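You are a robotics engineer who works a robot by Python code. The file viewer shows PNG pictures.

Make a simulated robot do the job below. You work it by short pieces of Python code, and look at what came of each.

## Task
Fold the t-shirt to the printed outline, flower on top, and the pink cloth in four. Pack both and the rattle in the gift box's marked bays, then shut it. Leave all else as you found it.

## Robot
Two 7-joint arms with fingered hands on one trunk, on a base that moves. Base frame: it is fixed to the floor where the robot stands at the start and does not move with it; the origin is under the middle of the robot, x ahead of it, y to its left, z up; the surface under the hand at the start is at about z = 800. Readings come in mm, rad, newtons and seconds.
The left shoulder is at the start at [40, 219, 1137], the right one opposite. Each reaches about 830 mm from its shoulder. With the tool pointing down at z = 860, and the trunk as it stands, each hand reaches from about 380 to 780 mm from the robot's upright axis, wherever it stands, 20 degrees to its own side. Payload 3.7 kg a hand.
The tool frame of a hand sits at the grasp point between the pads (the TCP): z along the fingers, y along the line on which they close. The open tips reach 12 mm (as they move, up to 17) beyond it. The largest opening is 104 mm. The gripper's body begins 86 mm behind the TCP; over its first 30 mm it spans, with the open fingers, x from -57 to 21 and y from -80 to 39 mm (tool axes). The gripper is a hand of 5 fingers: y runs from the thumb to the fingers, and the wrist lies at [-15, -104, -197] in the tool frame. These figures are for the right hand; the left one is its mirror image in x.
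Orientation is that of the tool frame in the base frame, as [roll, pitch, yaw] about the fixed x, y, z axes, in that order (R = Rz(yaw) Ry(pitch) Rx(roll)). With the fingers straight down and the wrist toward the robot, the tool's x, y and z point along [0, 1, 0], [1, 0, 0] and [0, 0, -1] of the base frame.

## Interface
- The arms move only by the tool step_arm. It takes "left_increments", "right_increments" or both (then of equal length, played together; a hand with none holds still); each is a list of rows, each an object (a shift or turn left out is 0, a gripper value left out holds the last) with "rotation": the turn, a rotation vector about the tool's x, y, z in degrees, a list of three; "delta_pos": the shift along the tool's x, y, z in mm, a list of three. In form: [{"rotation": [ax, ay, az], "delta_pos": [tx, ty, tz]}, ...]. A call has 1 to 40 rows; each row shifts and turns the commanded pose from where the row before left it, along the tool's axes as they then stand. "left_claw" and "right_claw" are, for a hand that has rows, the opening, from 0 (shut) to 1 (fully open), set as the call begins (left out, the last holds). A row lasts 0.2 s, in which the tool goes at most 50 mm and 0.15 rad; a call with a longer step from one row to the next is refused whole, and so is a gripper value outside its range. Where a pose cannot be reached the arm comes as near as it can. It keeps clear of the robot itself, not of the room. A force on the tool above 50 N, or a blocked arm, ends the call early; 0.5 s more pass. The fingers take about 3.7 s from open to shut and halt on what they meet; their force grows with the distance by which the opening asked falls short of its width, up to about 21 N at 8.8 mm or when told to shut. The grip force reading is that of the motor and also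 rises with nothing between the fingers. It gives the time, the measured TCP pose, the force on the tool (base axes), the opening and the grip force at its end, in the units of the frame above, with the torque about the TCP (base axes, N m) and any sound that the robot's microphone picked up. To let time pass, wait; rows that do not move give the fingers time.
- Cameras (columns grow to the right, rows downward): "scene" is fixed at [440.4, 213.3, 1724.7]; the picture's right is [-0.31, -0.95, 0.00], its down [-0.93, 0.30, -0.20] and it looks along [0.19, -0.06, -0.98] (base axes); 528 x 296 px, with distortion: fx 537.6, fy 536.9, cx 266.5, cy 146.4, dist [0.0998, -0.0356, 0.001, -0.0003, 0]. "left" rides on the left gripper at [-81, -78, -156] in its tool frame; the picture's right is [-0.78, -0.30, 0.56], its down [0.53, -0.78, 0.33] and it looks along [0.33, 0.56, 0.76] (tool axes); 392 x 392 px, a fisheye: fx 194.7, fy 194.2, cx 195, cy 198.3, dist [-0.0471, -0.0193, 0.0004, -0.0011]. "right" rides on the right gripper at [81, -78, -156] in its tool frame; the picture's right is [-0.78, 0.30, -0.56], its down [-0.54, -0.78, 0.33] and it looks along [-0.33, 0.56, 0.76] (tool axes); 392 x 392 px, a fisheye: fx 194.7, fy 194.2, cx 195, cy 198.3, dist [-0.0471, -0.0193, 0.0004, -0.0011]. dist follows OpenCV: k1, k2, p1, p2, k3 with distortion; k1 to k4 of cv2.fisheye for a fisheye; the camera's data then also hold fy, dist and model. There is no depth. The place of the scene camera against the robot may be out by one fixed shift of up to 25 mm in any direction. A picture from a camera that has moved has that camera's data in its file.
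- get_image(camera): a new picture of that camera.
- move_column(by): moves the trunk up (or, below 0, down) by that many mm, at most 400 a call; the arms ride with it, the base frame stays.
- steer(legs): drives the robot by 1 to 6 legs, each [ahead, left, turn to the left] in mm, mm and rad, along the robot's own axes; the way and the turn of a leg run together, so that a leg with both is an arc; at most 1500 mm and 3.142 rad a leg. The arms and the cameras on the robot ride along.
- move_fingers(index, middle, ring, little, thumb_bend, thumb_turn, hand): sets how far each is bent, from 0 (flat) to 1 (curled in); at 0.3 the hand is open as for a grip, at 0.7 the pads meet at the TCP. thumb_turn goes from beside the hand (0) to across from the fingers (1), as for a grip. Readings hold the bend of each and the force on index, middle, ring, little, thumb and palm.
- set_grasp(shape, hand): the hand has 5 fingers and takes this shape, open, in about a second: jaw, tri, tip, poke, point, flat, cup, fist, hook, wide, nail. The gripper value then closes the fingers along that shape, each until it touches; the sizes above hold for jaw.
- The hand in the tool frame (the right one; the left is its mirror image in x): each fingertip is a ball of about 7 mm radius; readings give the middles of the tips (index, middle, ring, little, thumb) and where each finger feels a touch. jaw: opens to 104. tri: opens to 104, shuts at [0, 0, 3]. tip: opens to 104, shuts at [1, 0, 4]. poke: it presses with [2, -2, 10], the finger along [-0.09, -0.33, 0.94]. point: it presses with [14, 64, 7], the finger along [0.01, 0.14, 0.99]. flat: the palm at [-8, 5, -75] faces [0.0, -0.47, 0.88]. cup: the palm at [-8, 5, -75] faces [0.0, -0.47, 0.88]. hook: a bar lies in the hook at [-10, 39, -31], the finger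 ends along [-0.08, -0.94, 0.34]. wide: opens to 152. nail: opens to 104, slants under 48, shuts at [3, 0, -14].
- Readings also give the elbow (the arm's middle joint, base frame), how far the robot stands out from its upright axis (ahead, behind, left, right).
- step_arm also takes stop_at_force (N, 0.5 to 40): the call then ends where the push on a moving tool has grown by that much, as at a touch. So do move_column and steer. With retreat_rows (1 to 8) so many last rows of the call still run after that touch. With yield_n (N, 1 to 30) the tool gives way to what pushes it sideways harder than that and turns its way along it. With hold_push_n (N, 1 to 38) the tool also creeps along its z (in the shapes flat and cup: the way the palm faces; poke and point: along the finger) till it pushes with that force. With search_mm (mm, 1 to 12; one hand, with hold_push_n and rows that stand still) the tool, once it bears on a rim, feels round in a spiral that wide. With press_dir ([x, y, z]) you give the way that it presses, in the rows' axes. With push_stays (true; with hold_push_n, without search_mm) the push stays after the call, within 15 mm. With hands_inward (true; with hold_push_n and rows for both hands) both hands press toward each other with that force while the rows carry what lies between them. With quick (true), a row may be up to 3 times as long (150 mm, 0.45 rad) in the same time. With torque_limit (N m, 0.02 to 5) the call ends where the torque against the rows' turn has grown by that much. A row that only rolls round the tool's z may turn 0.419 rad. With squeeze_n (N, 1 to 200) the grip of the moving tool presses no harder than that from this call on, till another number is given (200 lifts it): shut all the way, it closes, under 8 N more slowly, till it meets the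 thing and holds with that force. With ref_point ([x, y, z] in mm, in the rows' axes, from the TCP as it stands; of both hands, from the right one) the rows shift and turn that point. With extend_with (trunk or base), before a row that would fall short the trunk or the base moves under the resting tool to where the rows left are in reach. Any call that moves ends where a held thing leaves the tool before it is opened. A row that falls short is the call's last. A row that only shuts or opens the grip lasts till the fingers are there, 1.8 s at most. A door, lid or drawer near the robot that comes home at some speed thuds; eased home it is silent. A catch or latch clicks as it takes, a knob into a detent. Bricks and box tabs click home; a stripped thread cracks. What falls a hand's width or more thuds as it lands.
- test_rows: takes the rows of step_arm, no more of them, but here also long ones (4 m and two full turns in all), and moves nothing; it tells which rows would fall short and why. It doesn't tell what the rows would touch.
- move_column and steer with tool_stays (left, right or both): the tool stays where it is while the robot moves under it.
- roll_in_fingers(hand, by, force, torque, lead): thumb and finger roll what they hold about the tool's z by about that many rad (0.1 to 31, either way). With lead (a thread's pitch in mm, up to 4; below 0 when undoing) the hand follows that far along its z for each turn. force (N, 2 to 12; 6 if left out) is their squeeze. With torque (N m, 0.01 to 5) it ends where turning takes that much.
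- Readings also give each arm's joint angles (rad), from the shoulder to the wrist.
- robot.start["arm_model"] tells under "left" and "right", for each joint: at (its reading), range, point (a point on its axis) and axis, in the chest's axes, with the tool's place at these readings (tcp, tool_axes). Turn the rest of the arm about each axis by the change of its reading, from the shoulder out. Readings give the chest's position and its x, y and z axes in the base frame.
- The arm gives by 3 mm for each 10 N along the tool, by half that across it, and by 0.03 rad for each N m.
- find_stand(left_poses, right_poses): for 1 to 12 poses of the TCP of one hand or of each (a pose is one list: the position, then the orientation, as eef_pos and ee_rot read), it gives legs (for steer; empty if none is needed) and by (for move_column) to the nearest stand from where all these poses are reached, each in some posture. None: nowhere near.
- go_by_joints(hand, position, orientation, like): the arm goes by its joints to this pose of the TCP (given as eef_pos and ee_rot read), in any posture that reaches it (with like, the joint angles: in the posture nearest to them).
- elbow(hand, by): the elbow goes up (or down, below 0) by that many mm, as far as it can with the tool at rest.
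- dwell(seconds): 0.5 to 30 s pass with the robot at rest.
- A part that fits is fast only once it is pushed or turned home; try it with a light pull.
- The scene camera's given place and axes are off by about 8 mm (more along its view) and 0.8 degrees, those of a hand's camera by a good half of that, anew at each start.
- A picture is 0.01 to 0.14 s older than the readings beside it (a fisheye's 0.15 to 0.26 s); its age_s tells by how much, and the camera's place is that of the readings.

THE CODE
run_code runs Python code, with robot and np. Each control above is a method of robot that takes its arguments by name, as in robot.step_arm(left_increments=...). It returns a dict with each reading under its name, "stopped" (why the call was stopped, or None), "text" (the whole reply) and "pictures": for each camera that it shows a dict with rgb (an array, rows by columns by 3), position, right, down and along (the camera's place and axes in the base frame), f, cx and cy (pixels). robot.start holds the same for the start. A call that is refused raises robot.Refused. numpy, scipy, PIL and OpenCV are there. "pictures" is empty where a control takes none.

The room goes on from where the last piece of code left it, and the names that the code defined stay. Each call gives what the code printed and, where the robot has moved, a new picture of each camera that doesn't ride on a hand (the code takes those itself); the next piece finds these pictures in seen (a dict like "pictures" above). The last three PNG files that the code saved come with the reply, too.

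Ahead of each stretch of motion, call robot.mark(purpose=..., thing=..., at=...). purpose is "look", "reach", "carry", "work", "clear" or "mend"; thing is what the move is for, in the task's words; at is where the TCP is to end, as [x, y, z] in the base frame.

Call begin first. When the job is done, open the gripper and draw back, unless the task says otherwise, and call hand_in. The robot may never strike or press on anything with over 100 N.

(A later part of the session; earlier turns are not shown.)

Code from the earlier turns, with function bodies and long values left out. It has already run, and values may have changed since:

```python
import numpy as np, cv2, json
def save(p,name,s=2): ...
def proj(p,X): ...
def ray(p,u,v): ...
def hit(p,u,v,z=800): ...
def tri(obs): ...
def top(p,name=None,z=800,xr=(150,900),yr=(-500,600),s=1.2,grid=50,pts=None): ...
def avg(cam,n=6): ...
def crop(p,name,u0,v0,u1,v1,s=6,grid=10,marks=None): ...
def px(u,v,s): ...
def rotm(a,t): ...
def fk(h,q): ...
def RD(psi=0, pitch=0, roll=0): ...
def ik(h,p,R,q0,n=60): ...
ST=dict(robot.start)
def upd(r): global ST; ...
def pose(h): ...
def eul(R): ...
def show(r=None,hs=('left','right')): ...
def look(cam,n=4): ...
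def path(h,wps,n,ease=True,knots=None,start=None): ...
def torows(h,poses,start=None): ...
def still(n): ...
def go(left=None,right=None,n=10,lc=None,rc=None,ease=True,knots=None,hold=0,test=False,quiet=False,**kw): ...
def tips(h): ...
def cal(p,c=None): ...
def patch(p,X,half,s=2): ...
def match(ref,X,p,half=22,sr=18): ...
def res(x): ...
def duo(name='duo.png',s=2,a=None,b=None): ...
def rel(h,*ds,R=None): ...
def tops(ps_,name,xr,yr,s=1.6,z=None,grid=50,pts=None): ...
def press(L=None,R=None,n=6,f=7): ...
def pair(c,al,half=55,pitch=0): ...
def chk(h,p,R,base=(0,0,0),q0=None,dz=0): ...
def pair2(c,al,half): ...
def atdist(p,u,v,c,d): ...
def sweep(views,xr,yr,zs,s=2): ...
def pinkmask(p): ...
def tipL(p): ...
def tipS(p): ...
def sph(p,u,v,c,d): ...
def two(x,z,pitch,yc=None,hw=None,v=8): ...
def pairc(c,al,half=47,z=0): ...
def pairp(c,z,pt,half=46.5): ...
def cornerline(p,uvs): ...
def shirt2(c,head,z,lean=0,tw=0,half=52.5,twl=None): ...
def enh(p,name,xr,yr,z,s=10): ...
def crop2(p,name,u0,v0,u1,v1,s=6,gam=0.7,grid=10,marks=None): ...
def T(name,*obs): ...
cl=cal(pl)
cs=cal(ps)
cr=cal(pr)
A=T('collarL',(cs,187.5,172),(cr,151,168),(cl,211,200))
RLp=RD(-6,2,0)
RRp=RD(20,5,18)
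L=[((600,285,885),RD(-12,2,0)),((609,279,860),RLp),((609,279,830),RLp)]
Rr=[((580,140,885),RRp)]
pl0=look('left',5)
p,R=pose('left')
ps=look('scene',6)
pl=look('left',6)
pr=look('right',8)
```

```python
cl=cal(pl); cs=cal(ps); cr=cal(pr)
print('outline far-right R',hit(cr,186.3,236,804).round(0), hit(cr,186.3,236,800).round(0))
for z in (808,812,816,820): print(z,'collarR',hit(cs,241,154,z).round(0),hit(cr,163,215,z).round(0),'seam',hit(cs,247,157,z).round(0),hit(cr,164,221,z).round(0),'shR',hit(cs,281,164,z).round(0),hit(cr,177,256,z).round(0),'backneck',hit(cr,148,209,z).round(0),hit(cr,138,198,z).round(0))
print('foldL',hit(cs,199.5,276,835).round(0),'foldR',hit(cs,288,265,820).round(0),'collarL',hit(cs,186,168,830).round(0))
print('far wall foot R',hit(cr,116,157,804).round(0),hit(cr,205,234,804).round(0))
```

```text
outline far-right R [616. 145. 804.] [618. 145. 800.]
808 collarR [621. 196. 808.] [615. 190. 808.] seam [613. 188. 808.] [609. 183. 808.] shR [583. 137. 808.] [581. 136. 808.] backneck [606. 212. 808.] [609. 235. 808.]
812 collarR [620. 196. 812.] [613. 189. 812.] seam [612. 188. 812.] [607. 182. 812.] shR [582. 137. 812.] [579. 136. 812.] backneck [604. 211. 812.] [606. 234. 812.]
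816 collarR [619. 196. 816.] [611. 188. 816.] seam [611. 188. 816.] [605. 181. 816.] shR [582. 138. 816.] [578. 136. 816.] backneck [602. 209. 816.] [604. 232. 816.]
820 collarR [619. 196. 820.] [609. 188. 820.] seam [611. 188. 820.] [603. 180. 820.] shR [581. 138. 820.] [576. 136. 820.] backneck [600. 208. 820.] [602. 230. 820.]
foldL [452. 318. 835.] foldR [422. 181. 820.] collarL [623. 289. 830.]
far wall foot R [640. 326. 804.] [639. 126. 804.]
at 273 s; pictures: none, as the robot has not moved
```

```python
robot.mark(purpose='mend',thing='t-shirt',at=[600,187,814])
RRp=RD(12,4,8)
L=[((560,330,920),RD(-22,2,-8)),((520,345,960),RD(-25,2,-10))]
Rr=[((603,180,865),RRp),((608,187.5,823),RRp)]
go(L,Rr,n=8,test=True)
r=go(L,Rr,n=8,lc=0.55,rc=0.27)
print(tips('right').round(0))
pr0=look('right',6)
crop2(pr0,'c1.png',110,150,260,300,s=6)
```

```text
TEST every row is in reach
left fingertips at the last pose, as now bent (base frame): [[523.0, 341.0, 957.0], [523.0, 363.0, 1006.0], [527.0, 380.0, 1011.0], [531.0, 391.0, 1016.0], [515.0, 350.0, 957.0]]
right fingertips at the last pose, as now bent (base frame): [[630.0, 193.0, 820.0], [604.0, 171.0, 868.0], [604.0, 154.0, 873.0], [605.0, 142.0, 878.0], [585.0, 184.0, 818.0]]
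t 274.8 stopped None
  left [520.  345.5 960.1] psi -25 z [-0.05 -0.17 -0.98] F [0.1, -0.4, -0.3] w 58.1 gf 0.0 ff [0.1, 0.0, 0.0, 0.0, 0.2, 0.0] 
      q [0.946, 0.524, -0.251, 1.365, 1.066, -1.625, -0.262] elb [193.0, 415.0, 988.9]
  right [607.5 188.6 823.2] psi 12 z [ 0.04  0.15 -0.99] F [-2.0, -0.3, 1.2] w 28.2 gf 0.1 ff [2.6, 0.0, 0.0, 0.1, 0.0, 0.1] 
      q [1.272, -0.016, -1.475, 0.935, 0.696, -0.97, 1.157] elb [354.9, -133.1, 1045.0]
  >> ["left joints allow a turn about the tool's z of: [1.047, -2.618]", "right joints allow a turn about the tool's z of: [0.698, -0.698]"]
[[627. 194. 821.]
 [604. 172. 868.]
 [604. 155. 873.]
 [605. 142. 878.]
 [586. 184. 819.]]
at 275 s; pictures: scene, c1.png
```

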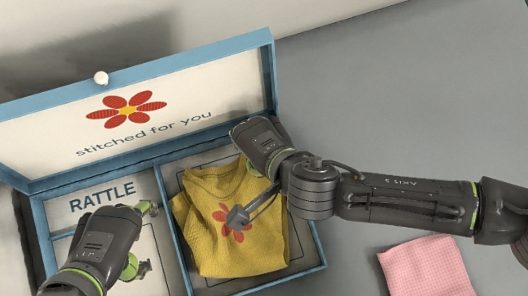

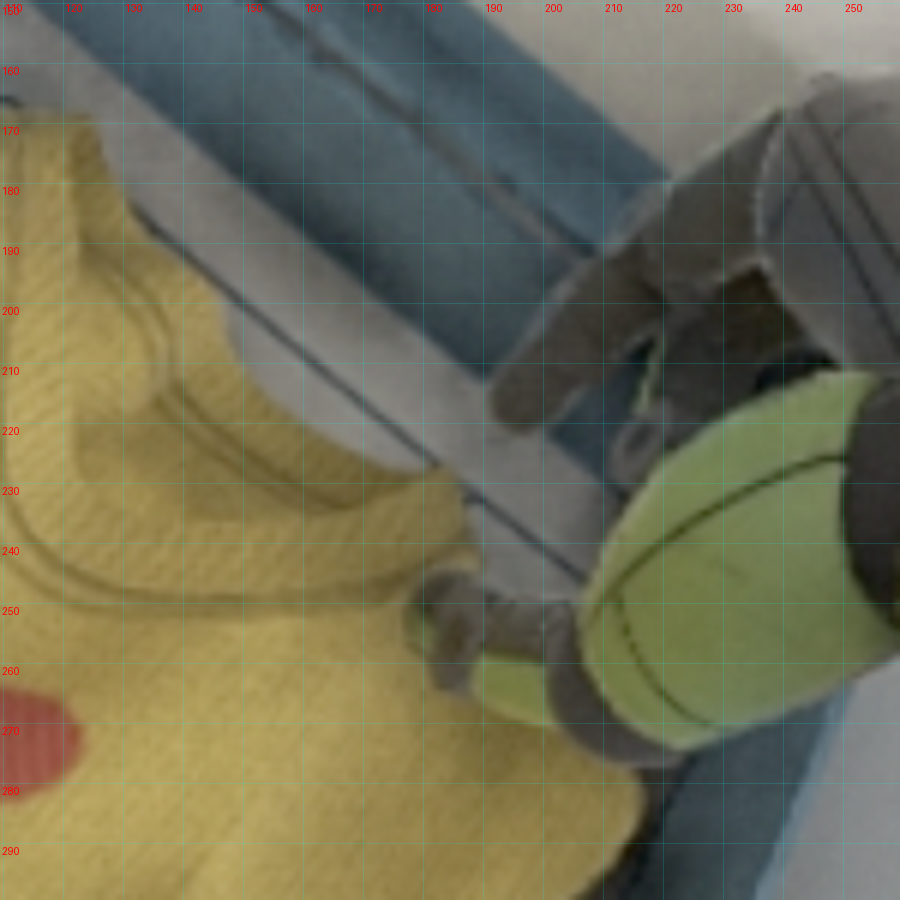

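```python
r=go([] if False else None,[((602,187.5,819),None)],n=2)
r=go(None,[],n=5,hold_push_n=6)
pr0=look('right',5)
p,R=pose('right')
r=go(None,[(p+[-8,-1.5,0],None)],n=8,rc=0,hold_push_n=6)
pr=look('right',5)
crop2(pr0,'c1.png',130,170,250,290,s=7)
crop2(pr,'c2.png',130,170,250,290,s=7)
```

```text
t 275.6 stopped None
  right [602.5 187.2 818.7] psi 12 z [ 0.04  0.15 -0.99] F [0.3, 0.1, 0.3] w 28.2 gf 0.1 ff [0.0, 0.0, 0.0, 0.0, 0.0, 0.0] 
      q [1.262, -0.003, -1.478, 0.965, 0.679, -0.981, 1.178] elb [355.0, -137.0, 1041.1]
  >> ["right joints allow a turn about the tool's z of: [0.698, -0.698]"]
t 277.1 stopped None
  right [602.8 187.9 815.4] psi 12 z [ 0.04  0.15 -0.99] F [0.0, -0.6, 4.9] w 27.5 gf 0.1 ff [0.0, 0.1, 0.1, 0.0, 0.0, 0.0] 
      q [1.257, -0.012, -1.477, 0.946, 0.681, -0.969, 1.171] elb [353.9, -134.9, 1040.1]
  >> ["right joints allow a turn about the tool's z of: [0.698, -0.698]"]
t 280.2 stopped None
  right [594.7 188.4 812.4] psi 12 z [ 0.04  0.16 -0.99] F [0.7, 1.5, 5.2] w 0.0 gf 21.0 ff [0.0, 0.0, 0.1, 0.0, 0.0, 0.1] 
      q [1.244, 0.005, -1.482, 0.998, 0.651, -0.986, 1.208] elb [354.1, -139.8, 1035.9]
  >> ["right joints allow a turn about the tool's z of: [0.698, -0.698]"]
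at 280 s; pictures: scene, c1.png, c2.png
```

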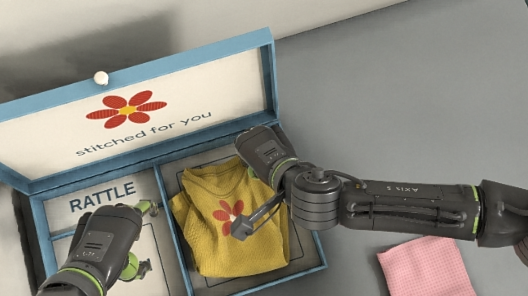

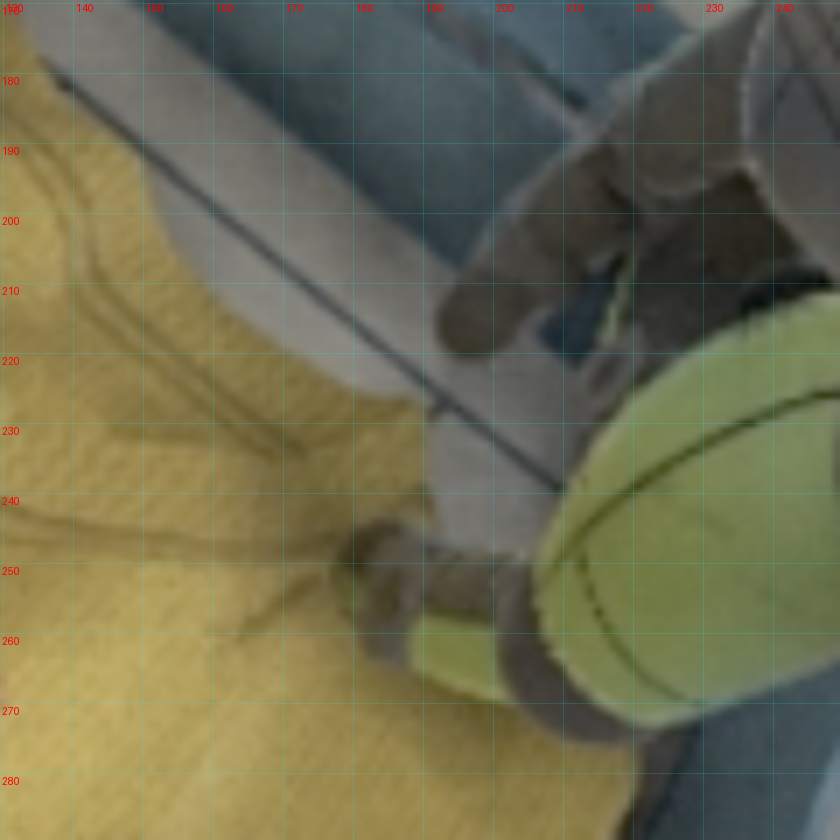

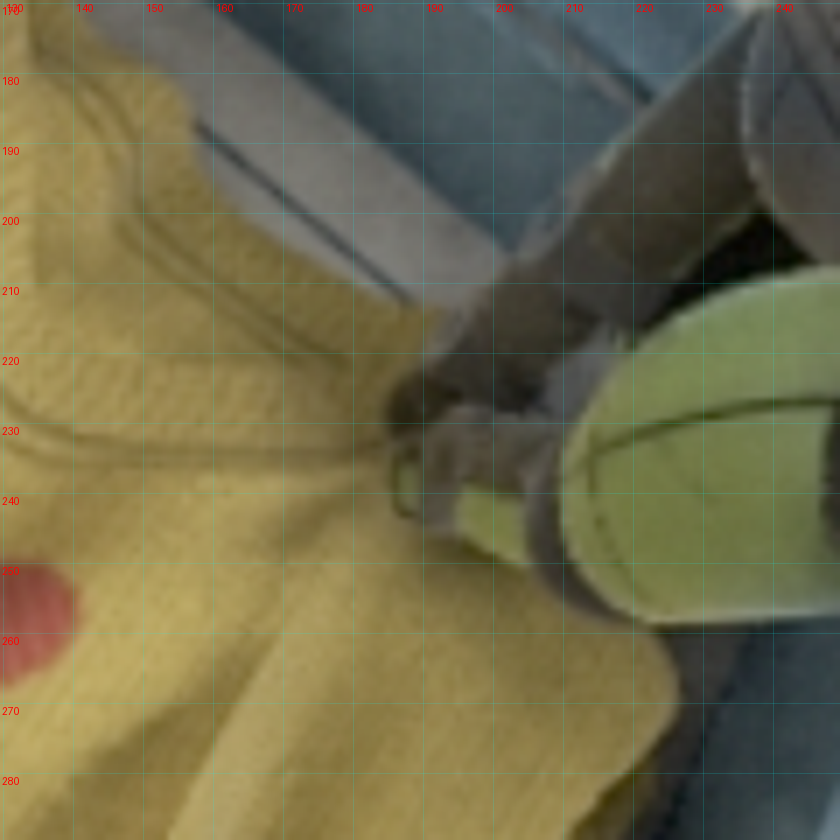

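```python
r=go(None,[((588,190,860),RD(18,4,10))],n=4)
ps=look('scene',4); pl=look('left',5); pr=look('right',5)
duo()
```

```text
t 281.5 stopped None
  right [587.3 188.6 856.6] psi 18 z [ 0.01  0.18 -0.98] F [0.0, 0.2, -0.2] w 0.0 gf 3.0 ff [0.0, 0.1, 0.0, 0.0, 0.0, 0.1] 
      q [1.295, 0.072, -1.424, 1.115, 0.752, -1.014, 1.089] elb [363.0, -160.2, 1052.1]
  >> ["right joints allow a turn about the tool's z of: [0.873, -1.222]"]
at 282 s; pictures: scene, duo.png
```

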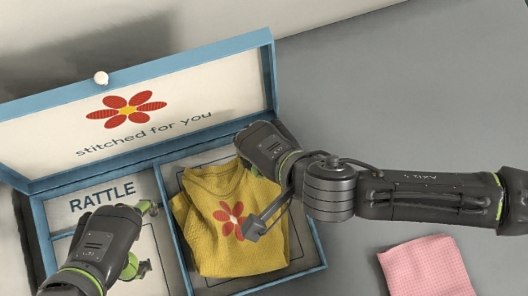

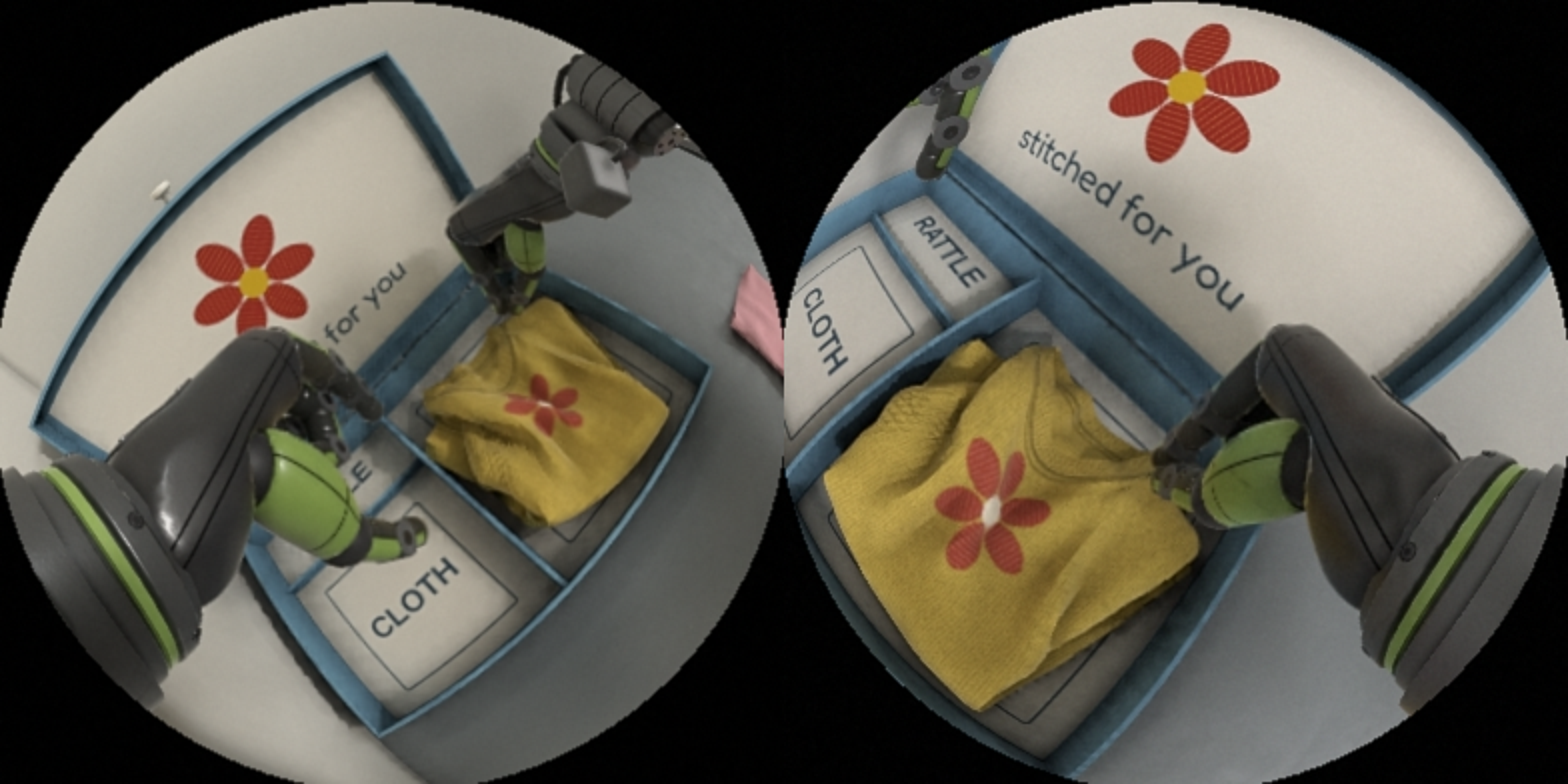

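```python
robot.mark(purpose='mend',thing='t-shirt',at=[607,283,822])
RLp=RD(-3,2,4)
L=[((560,315,920),RD(-12,2,0)),((602,284,872),RLp)]
Rr=[((560,140,915),RD(22,6,12)),((490,80,950),RD(25,8,12))]
r=go(L,Rr,n=8,lc=0.31,rc=0.55)
ps=look('scene',6); pl=look('left',8); pr=look('right',8)
crop2(pl,'c2.png',150,170,300,320,s=6)
crop2(pr,'c3.png',40,130,200,290,s=6)
cl=cal(pl); print(tips('left').round(0))
```

```text
t 284.6 stopped None
  left [602.1 284.4 872.6] psi -3 z [ 0.04  0.07 -1.  ] F [0.2, 0.2, -0.3] w 32.6 gf 0.0 ff [0.0, 0.0, 0.0, 0.0, 0.0, 0.0] 
      q [0.909, 0.297, -0.513, 1.295, 0.454, -1.34, 0.161] elb [221.1, 348.1, 961.9]
  right [490.5  79.9 950.2] psi 25 z [ 0.03  0.24 -0.97] F [0.0, 0.2, -0.3] w 58.8 gf 0.0 ff [0.0, 0.0, 0.0, 0.0, 0.1, 0.0] 
      q [1.354, 0.562, -1.346, 1.929, 0.822, -1.197, 1.194] elb [354.9, -313.0, 1081.1]
  >> ["left joints allow a turn about the tool's z of: [1.047, -1.571]", "right joints allow a turn about the tool's z of: [2.269, -3.491]"]
[[625. 283. 870.]
 [596. 290. 921.]
 [594. 306. 929.]
 [594. 317. 937.]
 [579. 286. 869.]]
at 285 s; pictures: scene, c2.png, c3.png
```

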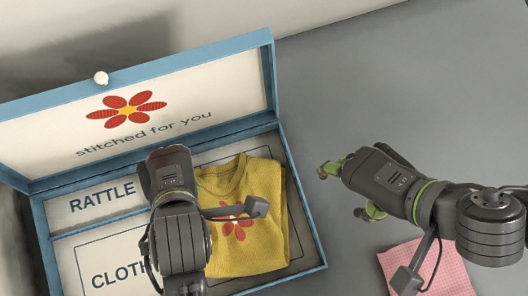

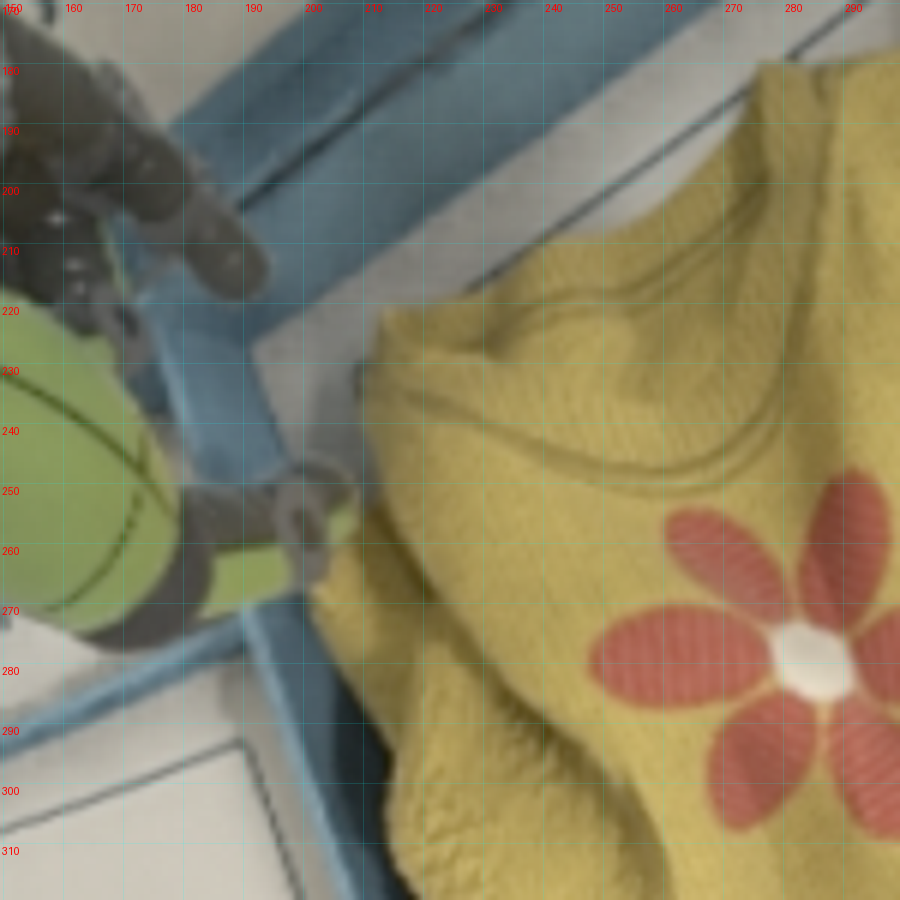

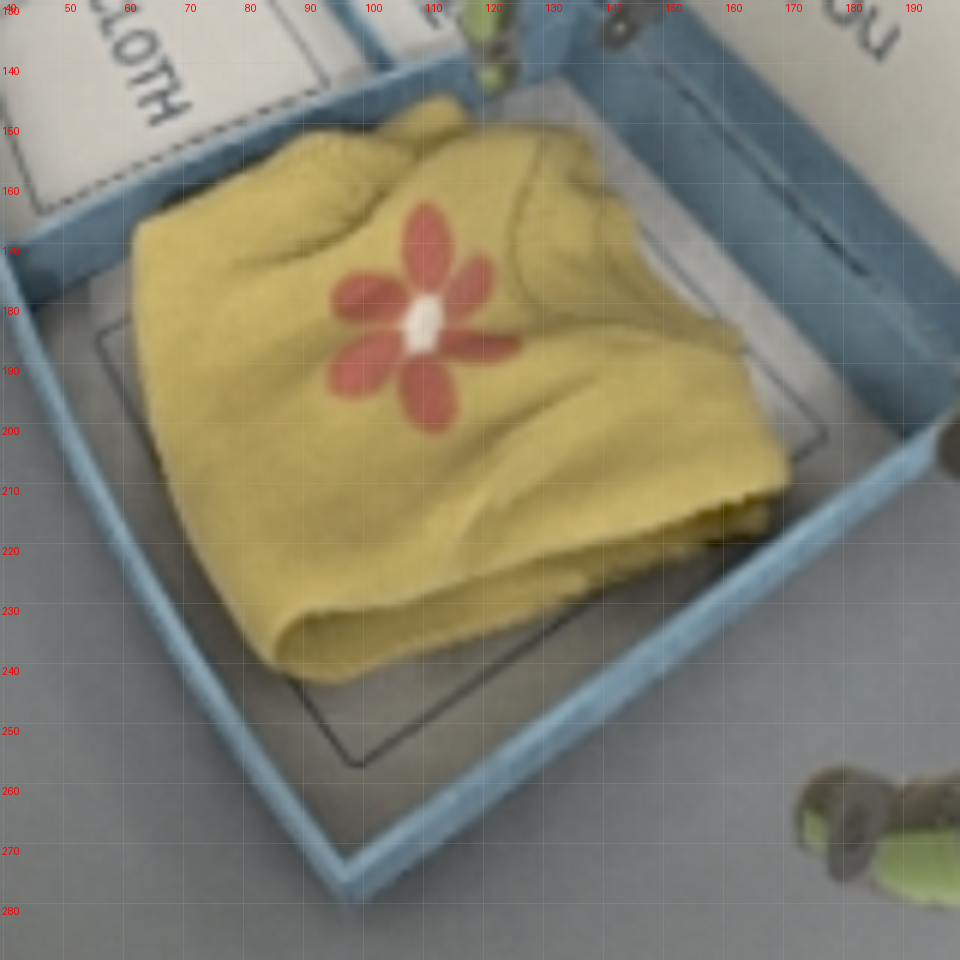

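```python
cl=cal(pl); cr=cal(pr)
for z in (825,832,840,848): print(z,'point',hit(cl,213,221.5,z).round(0),'seam',hit(cl,210.5,234,z).round(0),'edge',hit(cl,215,252,z).round(0),hit(cl,225,272,z).round(0),'front band',hit(cl,232,230,z).round(0),'petal',hit(cl,248,280,z).round(0))
print('wall foot',hit(cl,191,227,812).round(0),hit(cl,240,195,812).round(0))
T('point',(cl,213,221.5),(cr,137,151.5)); T('seam',(cl,210.5,234),(cr,130,151)); T('petal',(cl,248,280),(cr,110,163))
```

```text
825 point [625. 282. 825.] seam [613. 291. 825.] edge [590. 295. 825.] [562. 293. 825.] front band [601. 265. 825.] petal [541. 272. 825.]
832 point [621. 279. 832.] seam [609. 288. 832.] edge [587. 292. 832.] [560. 290. 832.] front band [598. 262. 832.] petal [540. 270. 832.]
840 point [616. 275. 840.] seam [605. 284. 840.] edge [584. 287. 840.] [558. 286. 840.] front band [594. 259. 840.] petal [539. 266. 840.]
848 point [611. 271. 848.] seam [601. 280. 848.] edge [581. 283. 848.] [556. 282. 848.] front band [591. 256. 848.] petal [538. 263. 848.]
wall foot [646. 322. 812.] [640. 239. 812.]
point [630. 291. 811.] [[-0.6, 2.9], [1.7, 0.2]]
seam [621. 305. 803.] [[-0.9, 2.4], [1.4, 0.4]]
petal [538. 269. 840.] [[-1.8, 2.9], [1.5, 0.8]]
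at 285 s; pictures: none, as the robot has not moved
```

```python
robot.mark(purpose='mend',thing='t-shirt',at=[600,279,823])
RLp=RD(-68,2,8)
L=[((600,282,868),RD(-58,2,8)),((599,280,832),RLp)]
go(L,None,n=11,test=True)
print(chk('left',(599,280,832),RLp,base=(-15.2,-1.7,0.167),q0=np.array(ST['left_joint angles'])))
```

```text
TEST every row is in reach
left fingertips at the last pose, as now bent (base frame): [[608.0, 258.0, 829.0], [599.0, 285.0, 879.0], [611.0, 294.0, 889.0], [620.0, 299.0, 898.0], [590.0, 302.0, 828.0]]
err0/0 mg0.62 q[ 1.13  0.31 -0.69  0.66  1.36 -1.3  -1.34] elb[ 253.  353. 1023.]
at 285 s; pictures: scene
```

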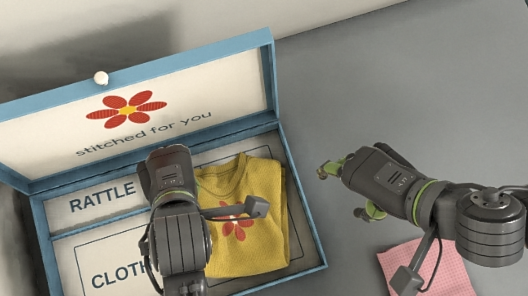

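```python
r=go(L,None,n=11,lc=0.35,stop_at_force=5)
print(tips('left').round(0))
pl0=look('left',5)
crop2(pl0,'c1.png',140,160,290,310,s=6)
```

```text
t 288.1 stopped None
  left [598.9 279.  832.5] psi -68 z [ 0.14  0.02 -0.99] F [0.1, 0.2, -0.3] w 35.7 gf 0.1 ff [0.0, 0.1, 0.1, 0.0, 0.0, 0.0] 
      q [1.096, 0.267, -0.497, 0.688, 1.183, -1.368, -1.337] elb [252.0, 343.9, 1011.0]
  >> ["left joints allow a turn about the tool's z of: [0.175, -2.967]"]
[[609. 256. 830.]
 [599. 286. 881.]
 [612. 294. 890.]
 [621. 299. 899.]
 [590. 303. 829.]]
at 288 s; pictures: scene, c1.png
```

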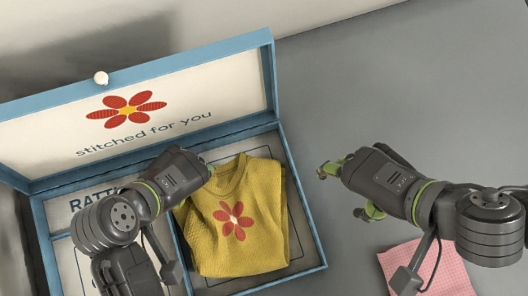

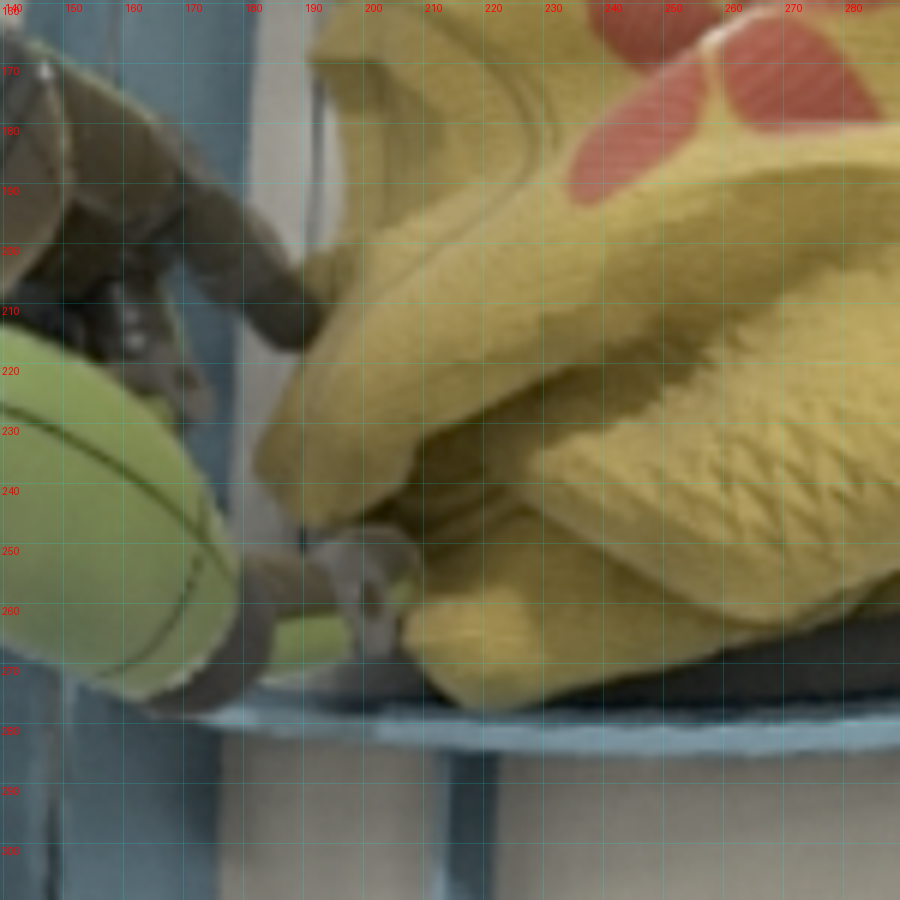

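```python
r=go([((598,279,829),None)],None,n=8,lc=0)
pl0=look('left',4)
r=go([((590,282,880),RD(-60,2,6))],None,n=4)
pl=look('left',5); pr=look('right',5); duo()
crop2(pl0,'c1.png',140,160,290,310,s=5)
```

```text
t 291.5 stopped None
  left [598.4 279.3 828.9] psi -68 z [ 0.14  0.02 -0.99] F [0.4, 0.1, 0.1] w 0.0 gf 21.0 ff [0.0, 0.0, 0.0, 0.0, 0.0, 0.0] 
      q [1.091, 0.265, -0.497, 0.684, 1.182, -1.361, -1.342] elb [252.1, 343.0, 1009.1]
  >> ["left joints allow a turn about the tool's z of: [0.175, -2.967]"]
t 292.9 stopped None
  left [589.1 282.8 878.6] psi -60 z [ 0.11  0.03 -0.99] F [0.2, -0.3, -0.3] w 0.0 gf 21.0 ff [0.0, 0.0, 0.0, 0.0, 0.0, 0.0] 
      q [1.068, 0.332, -0.483, 0.93, 1.14, -1.424, -1.054] elb [240.2, 362.1, 1005.9]
  >> ["left joints allow a turn about the tool's z of: [0.349, -2.967]"]
at 293 s; pictures: scene, duo.png, c1.png
```

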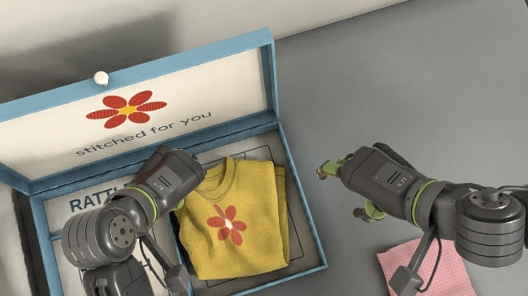

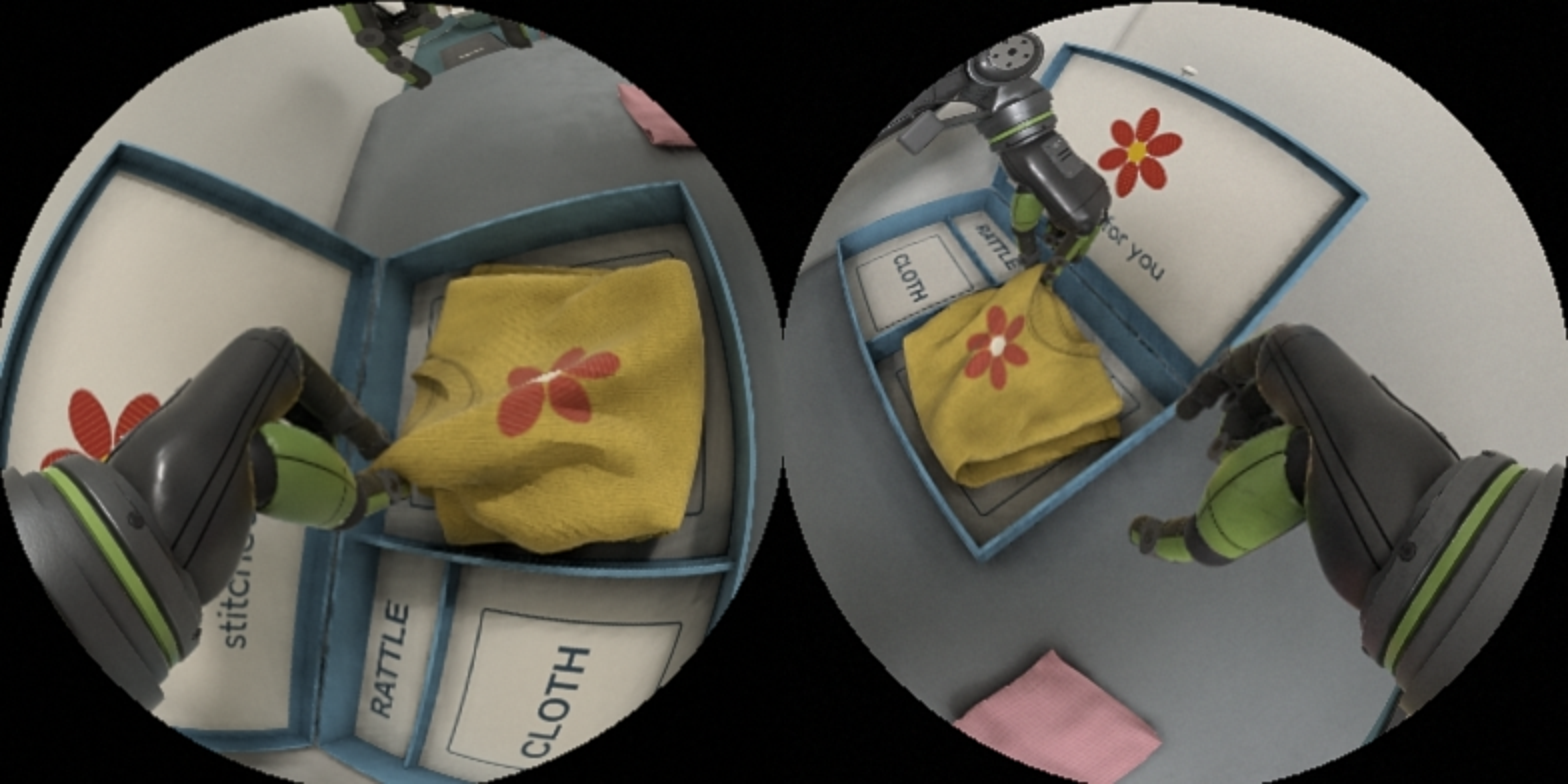

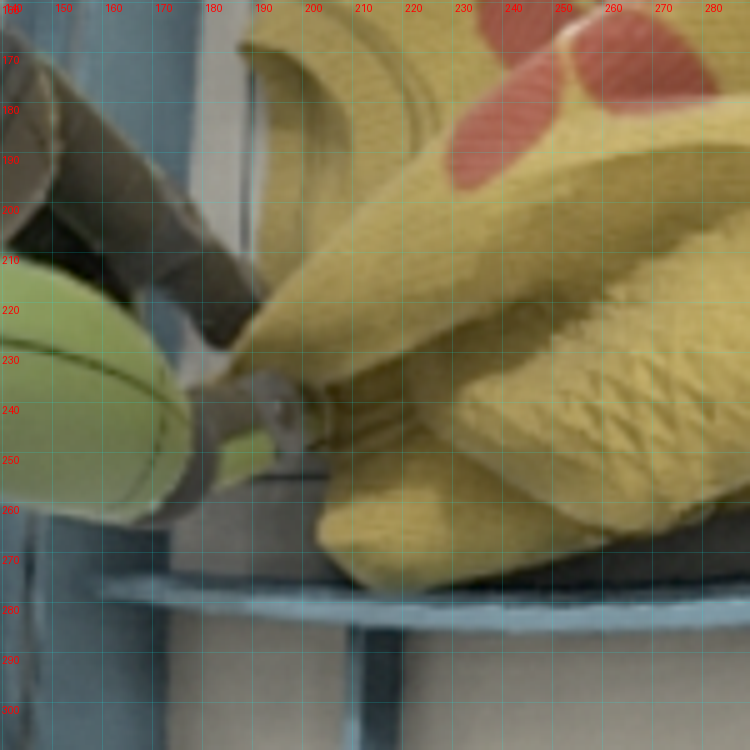

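```python
robot.mark(purpose='mend',thing='t-shirt',at=[450,290,1015])
L=[((535,287,965),RD(-40,2,0)),((450,290,1015),RD(-22,2,-5))]
go(L,None,n=9,test=True)
r=go(L,None,n=9)
ps=look('scene',6); pl=look('left',6); pr=look('right',8); duo()
crop2(ps,'c1.png',145,135,330,296,s=5,grid=20)
crop2(pr,'c3.png',15,50,200,290,s=4)
```

```text
TEST every row is in reach
left fingertips at the last pose, as now bent (base frame): [[453.0, 285.0, 1012.0], [452.0, 304.0, 1074.0], [456.0, 320.0, 1079.0], [460.0, 332.0, 1083.0], [440.0, 293.0, 1011.0]]
t 295.7 stopped None
  left [ 450.7  289.  1016. ] psi -22 z [-0.01 -0.1  -1.  ] F [0.4, 0.0, -0.7] w 0.0 gf 20.6 ff [0.1, 0.1, 0.1, 0.0, 0.0, 0.1] 
      q [0.932, 0.621, -0.323, 1.836, 1.105, -1.744, 0.136] elb [174.0, 437.0, 994.0]
  >> ["left joints allow a turn about the tool's z of: [2.793, -3.142]"]
at 296 s; pictures: scene, duo.png, c1.png, c3.png
```

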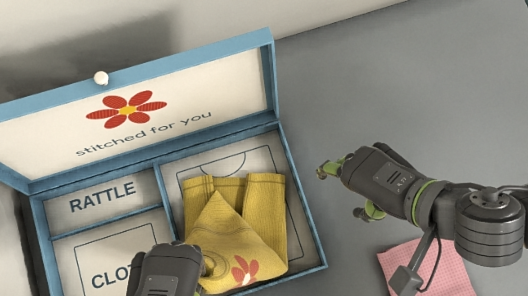

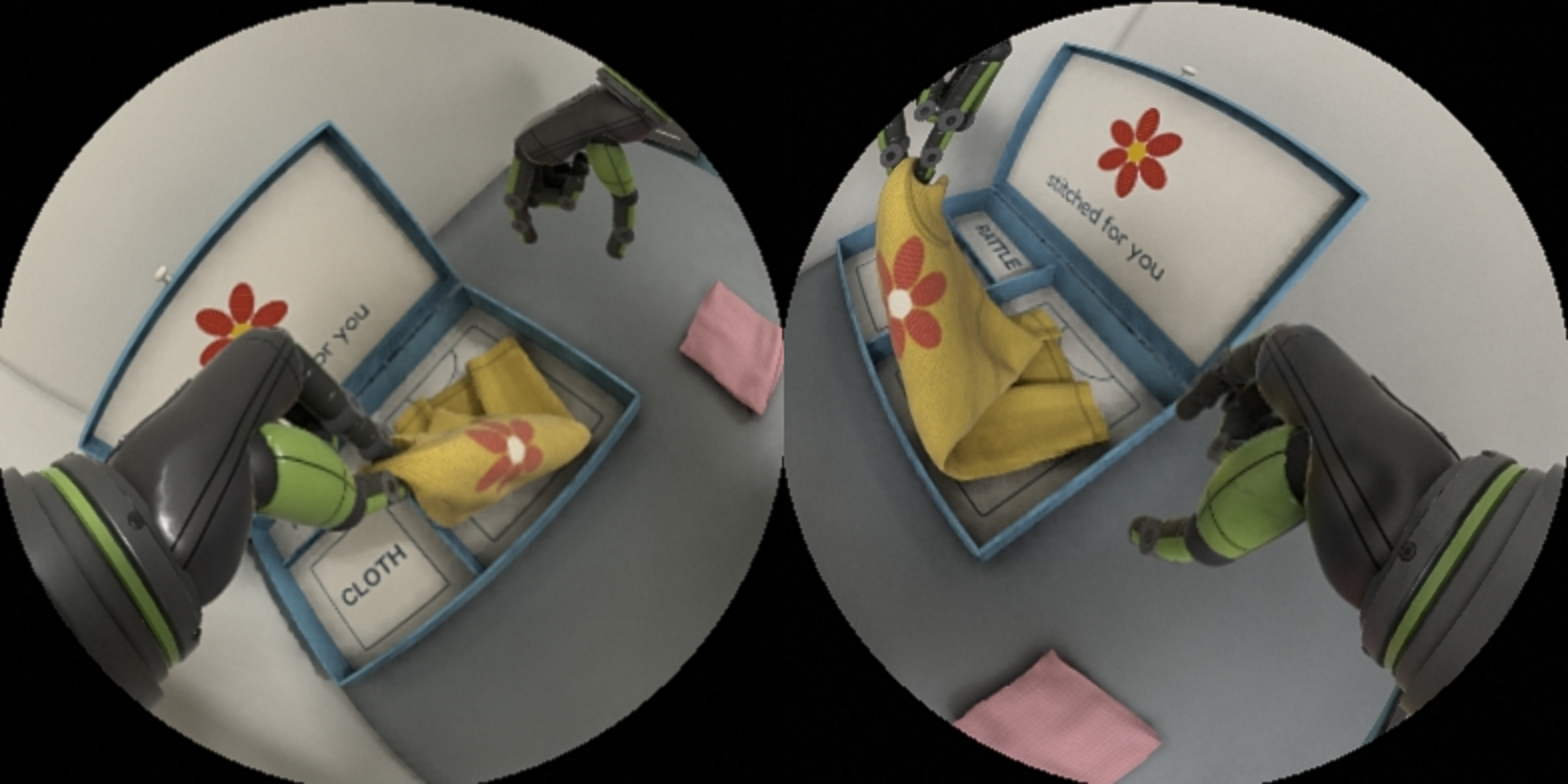

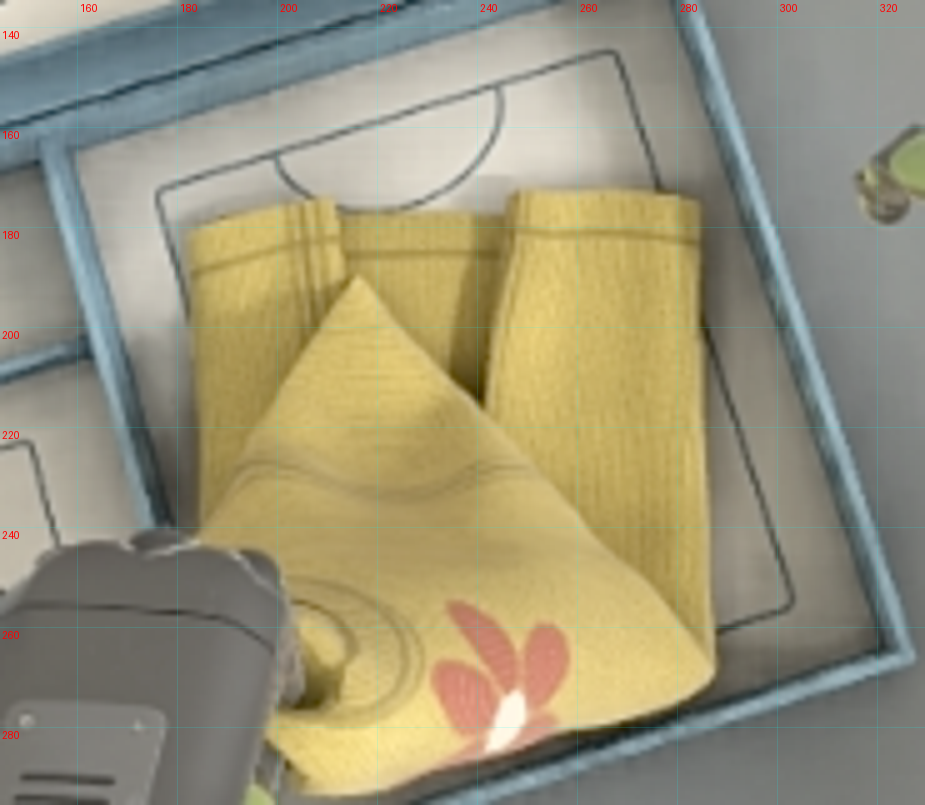

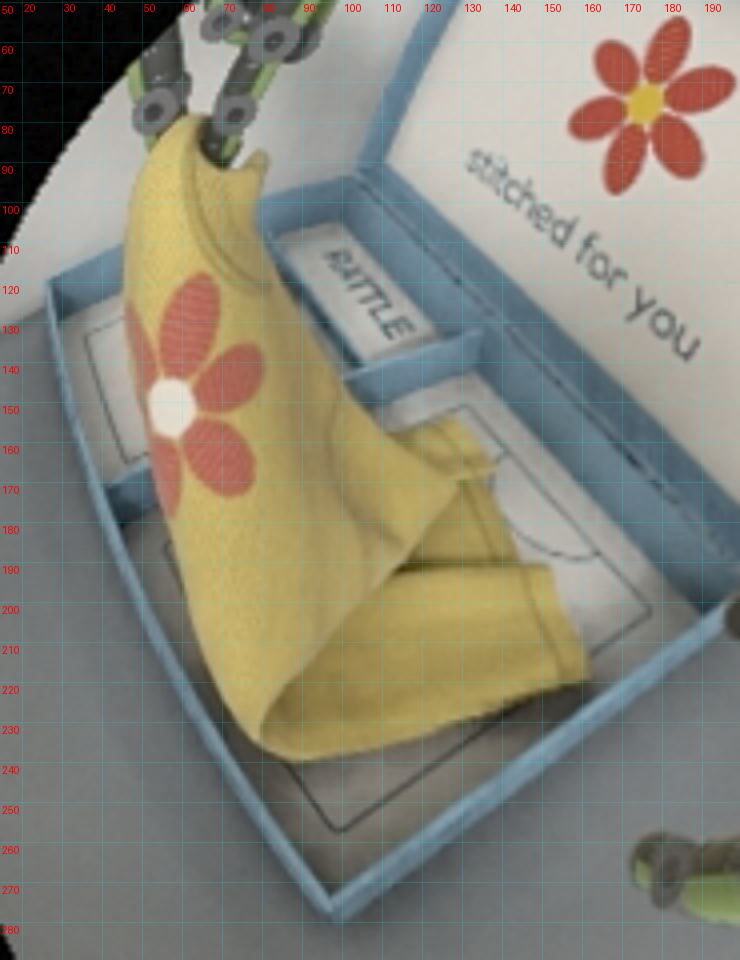

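```python
B=tuple(ST['robot x, y, heading']); qL=np.array(ST['left_joint angles']); qR=np.array(ST['right_joint angles'])
cl=cal(pl); cs=cal(ps); cr=cal(pr)
T('peak',(cs,216,190),(cr,139,166)); T('collarR',(cr,80,88),(cl,197,220)); T('flower',(cs,247,279),(cr,57,150),(cl,257,224))
T('armhole top',(cs,193,228),(cr,100,148)); T('armhole crease',(cs,249,228),(cr,116,186))
print('hem',[hit(cs,u,v,810).round(0)[:2] for u,v in[(182,181),(284,175),(286,262)]])
for psi in(-60,-80,-100):
    print(psi,chk('left',(440,285,1016),RD(psi,2,0),base=B,q0=qL)); print(psi,chk('left',(440,285,1016),RD(psi,-15,15),base=B,q0=qL))
go([((440,285,1016),RD(-90,-10,10))],None,n=10,test=True)
```

```text
peak [578. 246. 837.] [[2.8, -4.8], [-4.4, -1.0]]
collarR [ 465.  280. 1004.] [[-1.1, 0.8], [-1.0, -1.1]]
flower [426. 241. 955.] [[1.4, -0.3], [1.3, -1.4], [0.2, 2.1]]
armhole top [526. 302. 859.] [[0.5, -1.8], [-1.5, -0.1]]
armhole crease [501. 216. 861.] [[1.7, -4.2], [-4.2, -0.5]]
hem [array([608., 304.]), array([563., 138.]), array([428., 182.])]
-60 err0/0 mg0.57 q[ 1.26  0.89 -0.87  1.63  1.74 -1.44 -0.53] elb[ 151.  488. 1084.]
-60 err0/0 mg0.55 q[ 1.53  0.87 -1.21  1.78  1.53 -1.46 -0.43] elb[ 166.  484. 1135.]
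-80 err0/0 mg0.44 q[ 1.37  0.82 -1.    1.43  1.94 -1.57 -0.92] elb[ 174.  476. 1102.]
-80 err0/0 mg0.53 q[ 1.51  0.86 -1.18  1.71  1.68 -1.48 -0.83] elb[ 167.  483. 1131.]
-100 err0/0 mg0.29 q[ 1.5   0.73 -1.19  1.24  2.09 -1.72 -1.29] elb[ 200.  457. 1127.]
-100 err0/0 mg0.47 q[ 1.53  0.84 -1.21  1.61  1.83 -1.54 -1.23] elb[ 172.  480. 1135.]
TEST every row is in reach
left fingertips at the last pose, as now bent (base frame): [[439.0, 282.0, 1011.0], [438.0, 276.0, 1075.0], [453.0, 277.0, 1085.0], [464.0, 277.0, 1092.0], [442.0, 296.0, 1014.0]]
at 296 s; pictures: scene
```

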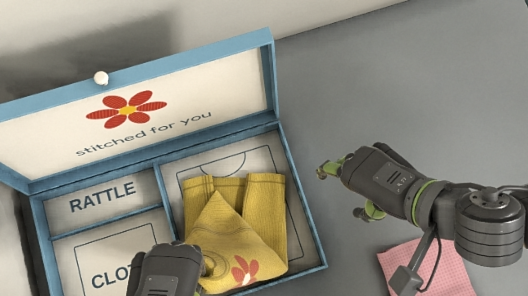

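```python
robot.mark(purpose='mend',thing='t-shirt',at=[245,292,835])
r=upd(robot.steer(legs=[[-130,0,0]],tool_stays='left')); show(r); print(r['robot x, y, heading'],r['stopped'])
L=[((385,290,1003),RD(-45,0,0)),((320,290,950),RD(-62,0,0))]
go(L+[((265,292,870),RD(-68,0,0)),((245,292,835),RD(-68,0,0))],None,n=14,test=True)
r=go(L,None,n=8)
ps=look('scene',4); pl=look('left',6); pr=look('right',8); duo()
```

```text
t 299.6 stopped None
  left [ 452.   288.3 1015.9] psi -22 z [-0.  -0.1 -1. ] F [0.3, -0.3, -0.6] w 0.0 gf 20.7 ff [0.1, 0.0, 0.0, 0.0, 0.0, 0.0] 
      q [1.203, 0.431, -0.456, 1.19, 0.988, -1.559, -0.168] elb [112.9, 371.0, 1047.1]
  right [363.7  57.8 950. ] psi 25 z [ 0.03  0.24 -0.97] F [0.0, 0.1, -0.3] w 58.8 gf 0.0 ff [0.0, 0.0, 0.0, 0.0, 0.0, 0.0] 
      q [1.356, 0.562, -1.344, 1.929, 0.826, -1.197, 1.192] elb [228.0, -335.1, 1079.8]
[-142.6, -24.1, 0.163] None
TEST every row is in reach
left fingertips at the last pose, as now bent (base frame): [[245.0, 288.0, 831.0], [252.0, 297.0, 894.0], [267.0, 305.0, 901.0], [277.0, 311.0, 906.0], [243.0, 303.0, 831.0]]
t 301.7 stopped None
  left [320.1 289.4 949.7] psi -62 z [ 0. -0. -1.] F [0.5, 0.2, -0.4] w 0.0 gf 21.5 ff [0.1, 0.0, 0.0, 0.0, 0.0, 0.0] 
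      q [0.887, 0.634, -0.354, 1.564, 1.377, -1.74, -0.695] elb [38.9, 416.8, 984.8]
  >> ["left joints allow a turn about the tool's z of: [2.269, -3.84]"]
at 302 s; pictures: scene, duo.png
```

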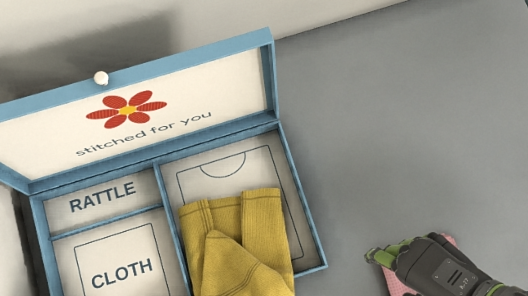

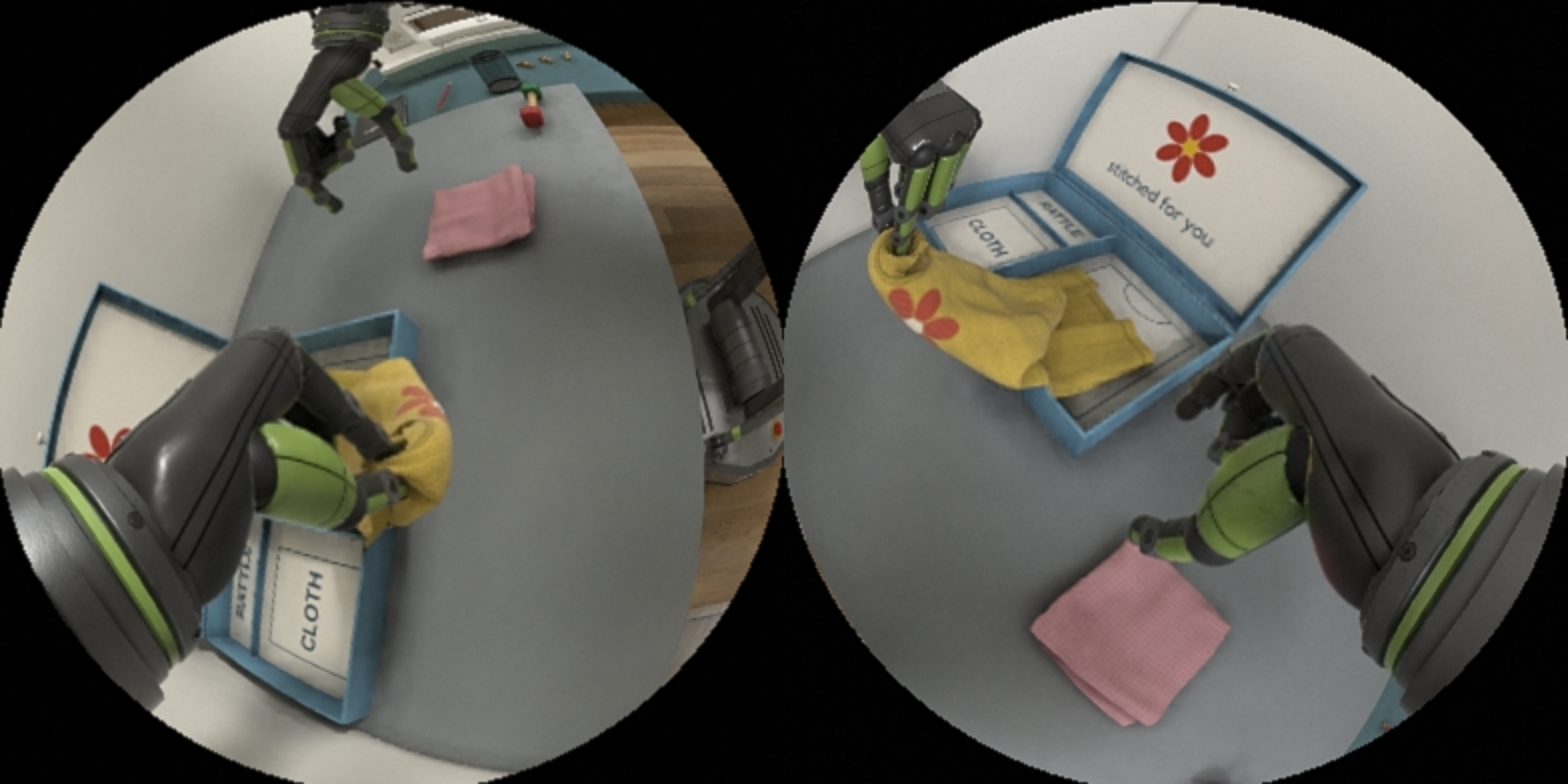

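```python
r=go([((285,288,895),RD(-64,0,10)),((272,288,838),RD(-64,0,20))],None,n=7)
pl0=look('left',5); pr0=look('right',6)
r=go([((268,288,846),RD(-64,0,20)),((258,295,900),RD(-50,0,12)),((250,310,935),RD(-30,0,0))],None,n=8,lc=0.4)
ps=look('scene',6); pl=look('left',8); pr=look('right',8); duo()
crop2(pr,'c3.png',15,110,210,260,s=6)
crop2(pl,'c2.png',170,110,370,310,s=5)
```

```text
t 303.5 stopped None
  left [271.3 289.  838.9] psi -64 z [ 0.31  0.15 -0.94] F [0.0, 0.3, 0.2] w 0.0 gf 20.8 ff [0.0, 0.1, 0.0, 0.1, 0.0, 0.0] 
      q [0.328, 0.778, -0.253, 1.981, 1.147, -1.307, -0.88] elb [-85.9, 433.1, 924.0]
  >> ["left joints allow a turn about the tool's z of: [3.491, -1.92]"]
t 305.5 stopped None
  left [249.9 310.5 934.3] psi -30 z [ 0. -0. -1.] F [0.6, 0.3, -0.3] w 41.8 gf 0.0 ff [0.0, 0.1, 0.0, 0.0, 0.1, 0.0] 
      q [0.511, 0.805, -0.12, 2.051, 1.182, -1.625, -0.105] elb [-54.0, 446.0, 952.0]
  >> ["left joints allow a turn about the tool's z of: [3.142, -2.618]"]
at 305 s; pictures: scene, duo.png, c3.png, c2.png
```

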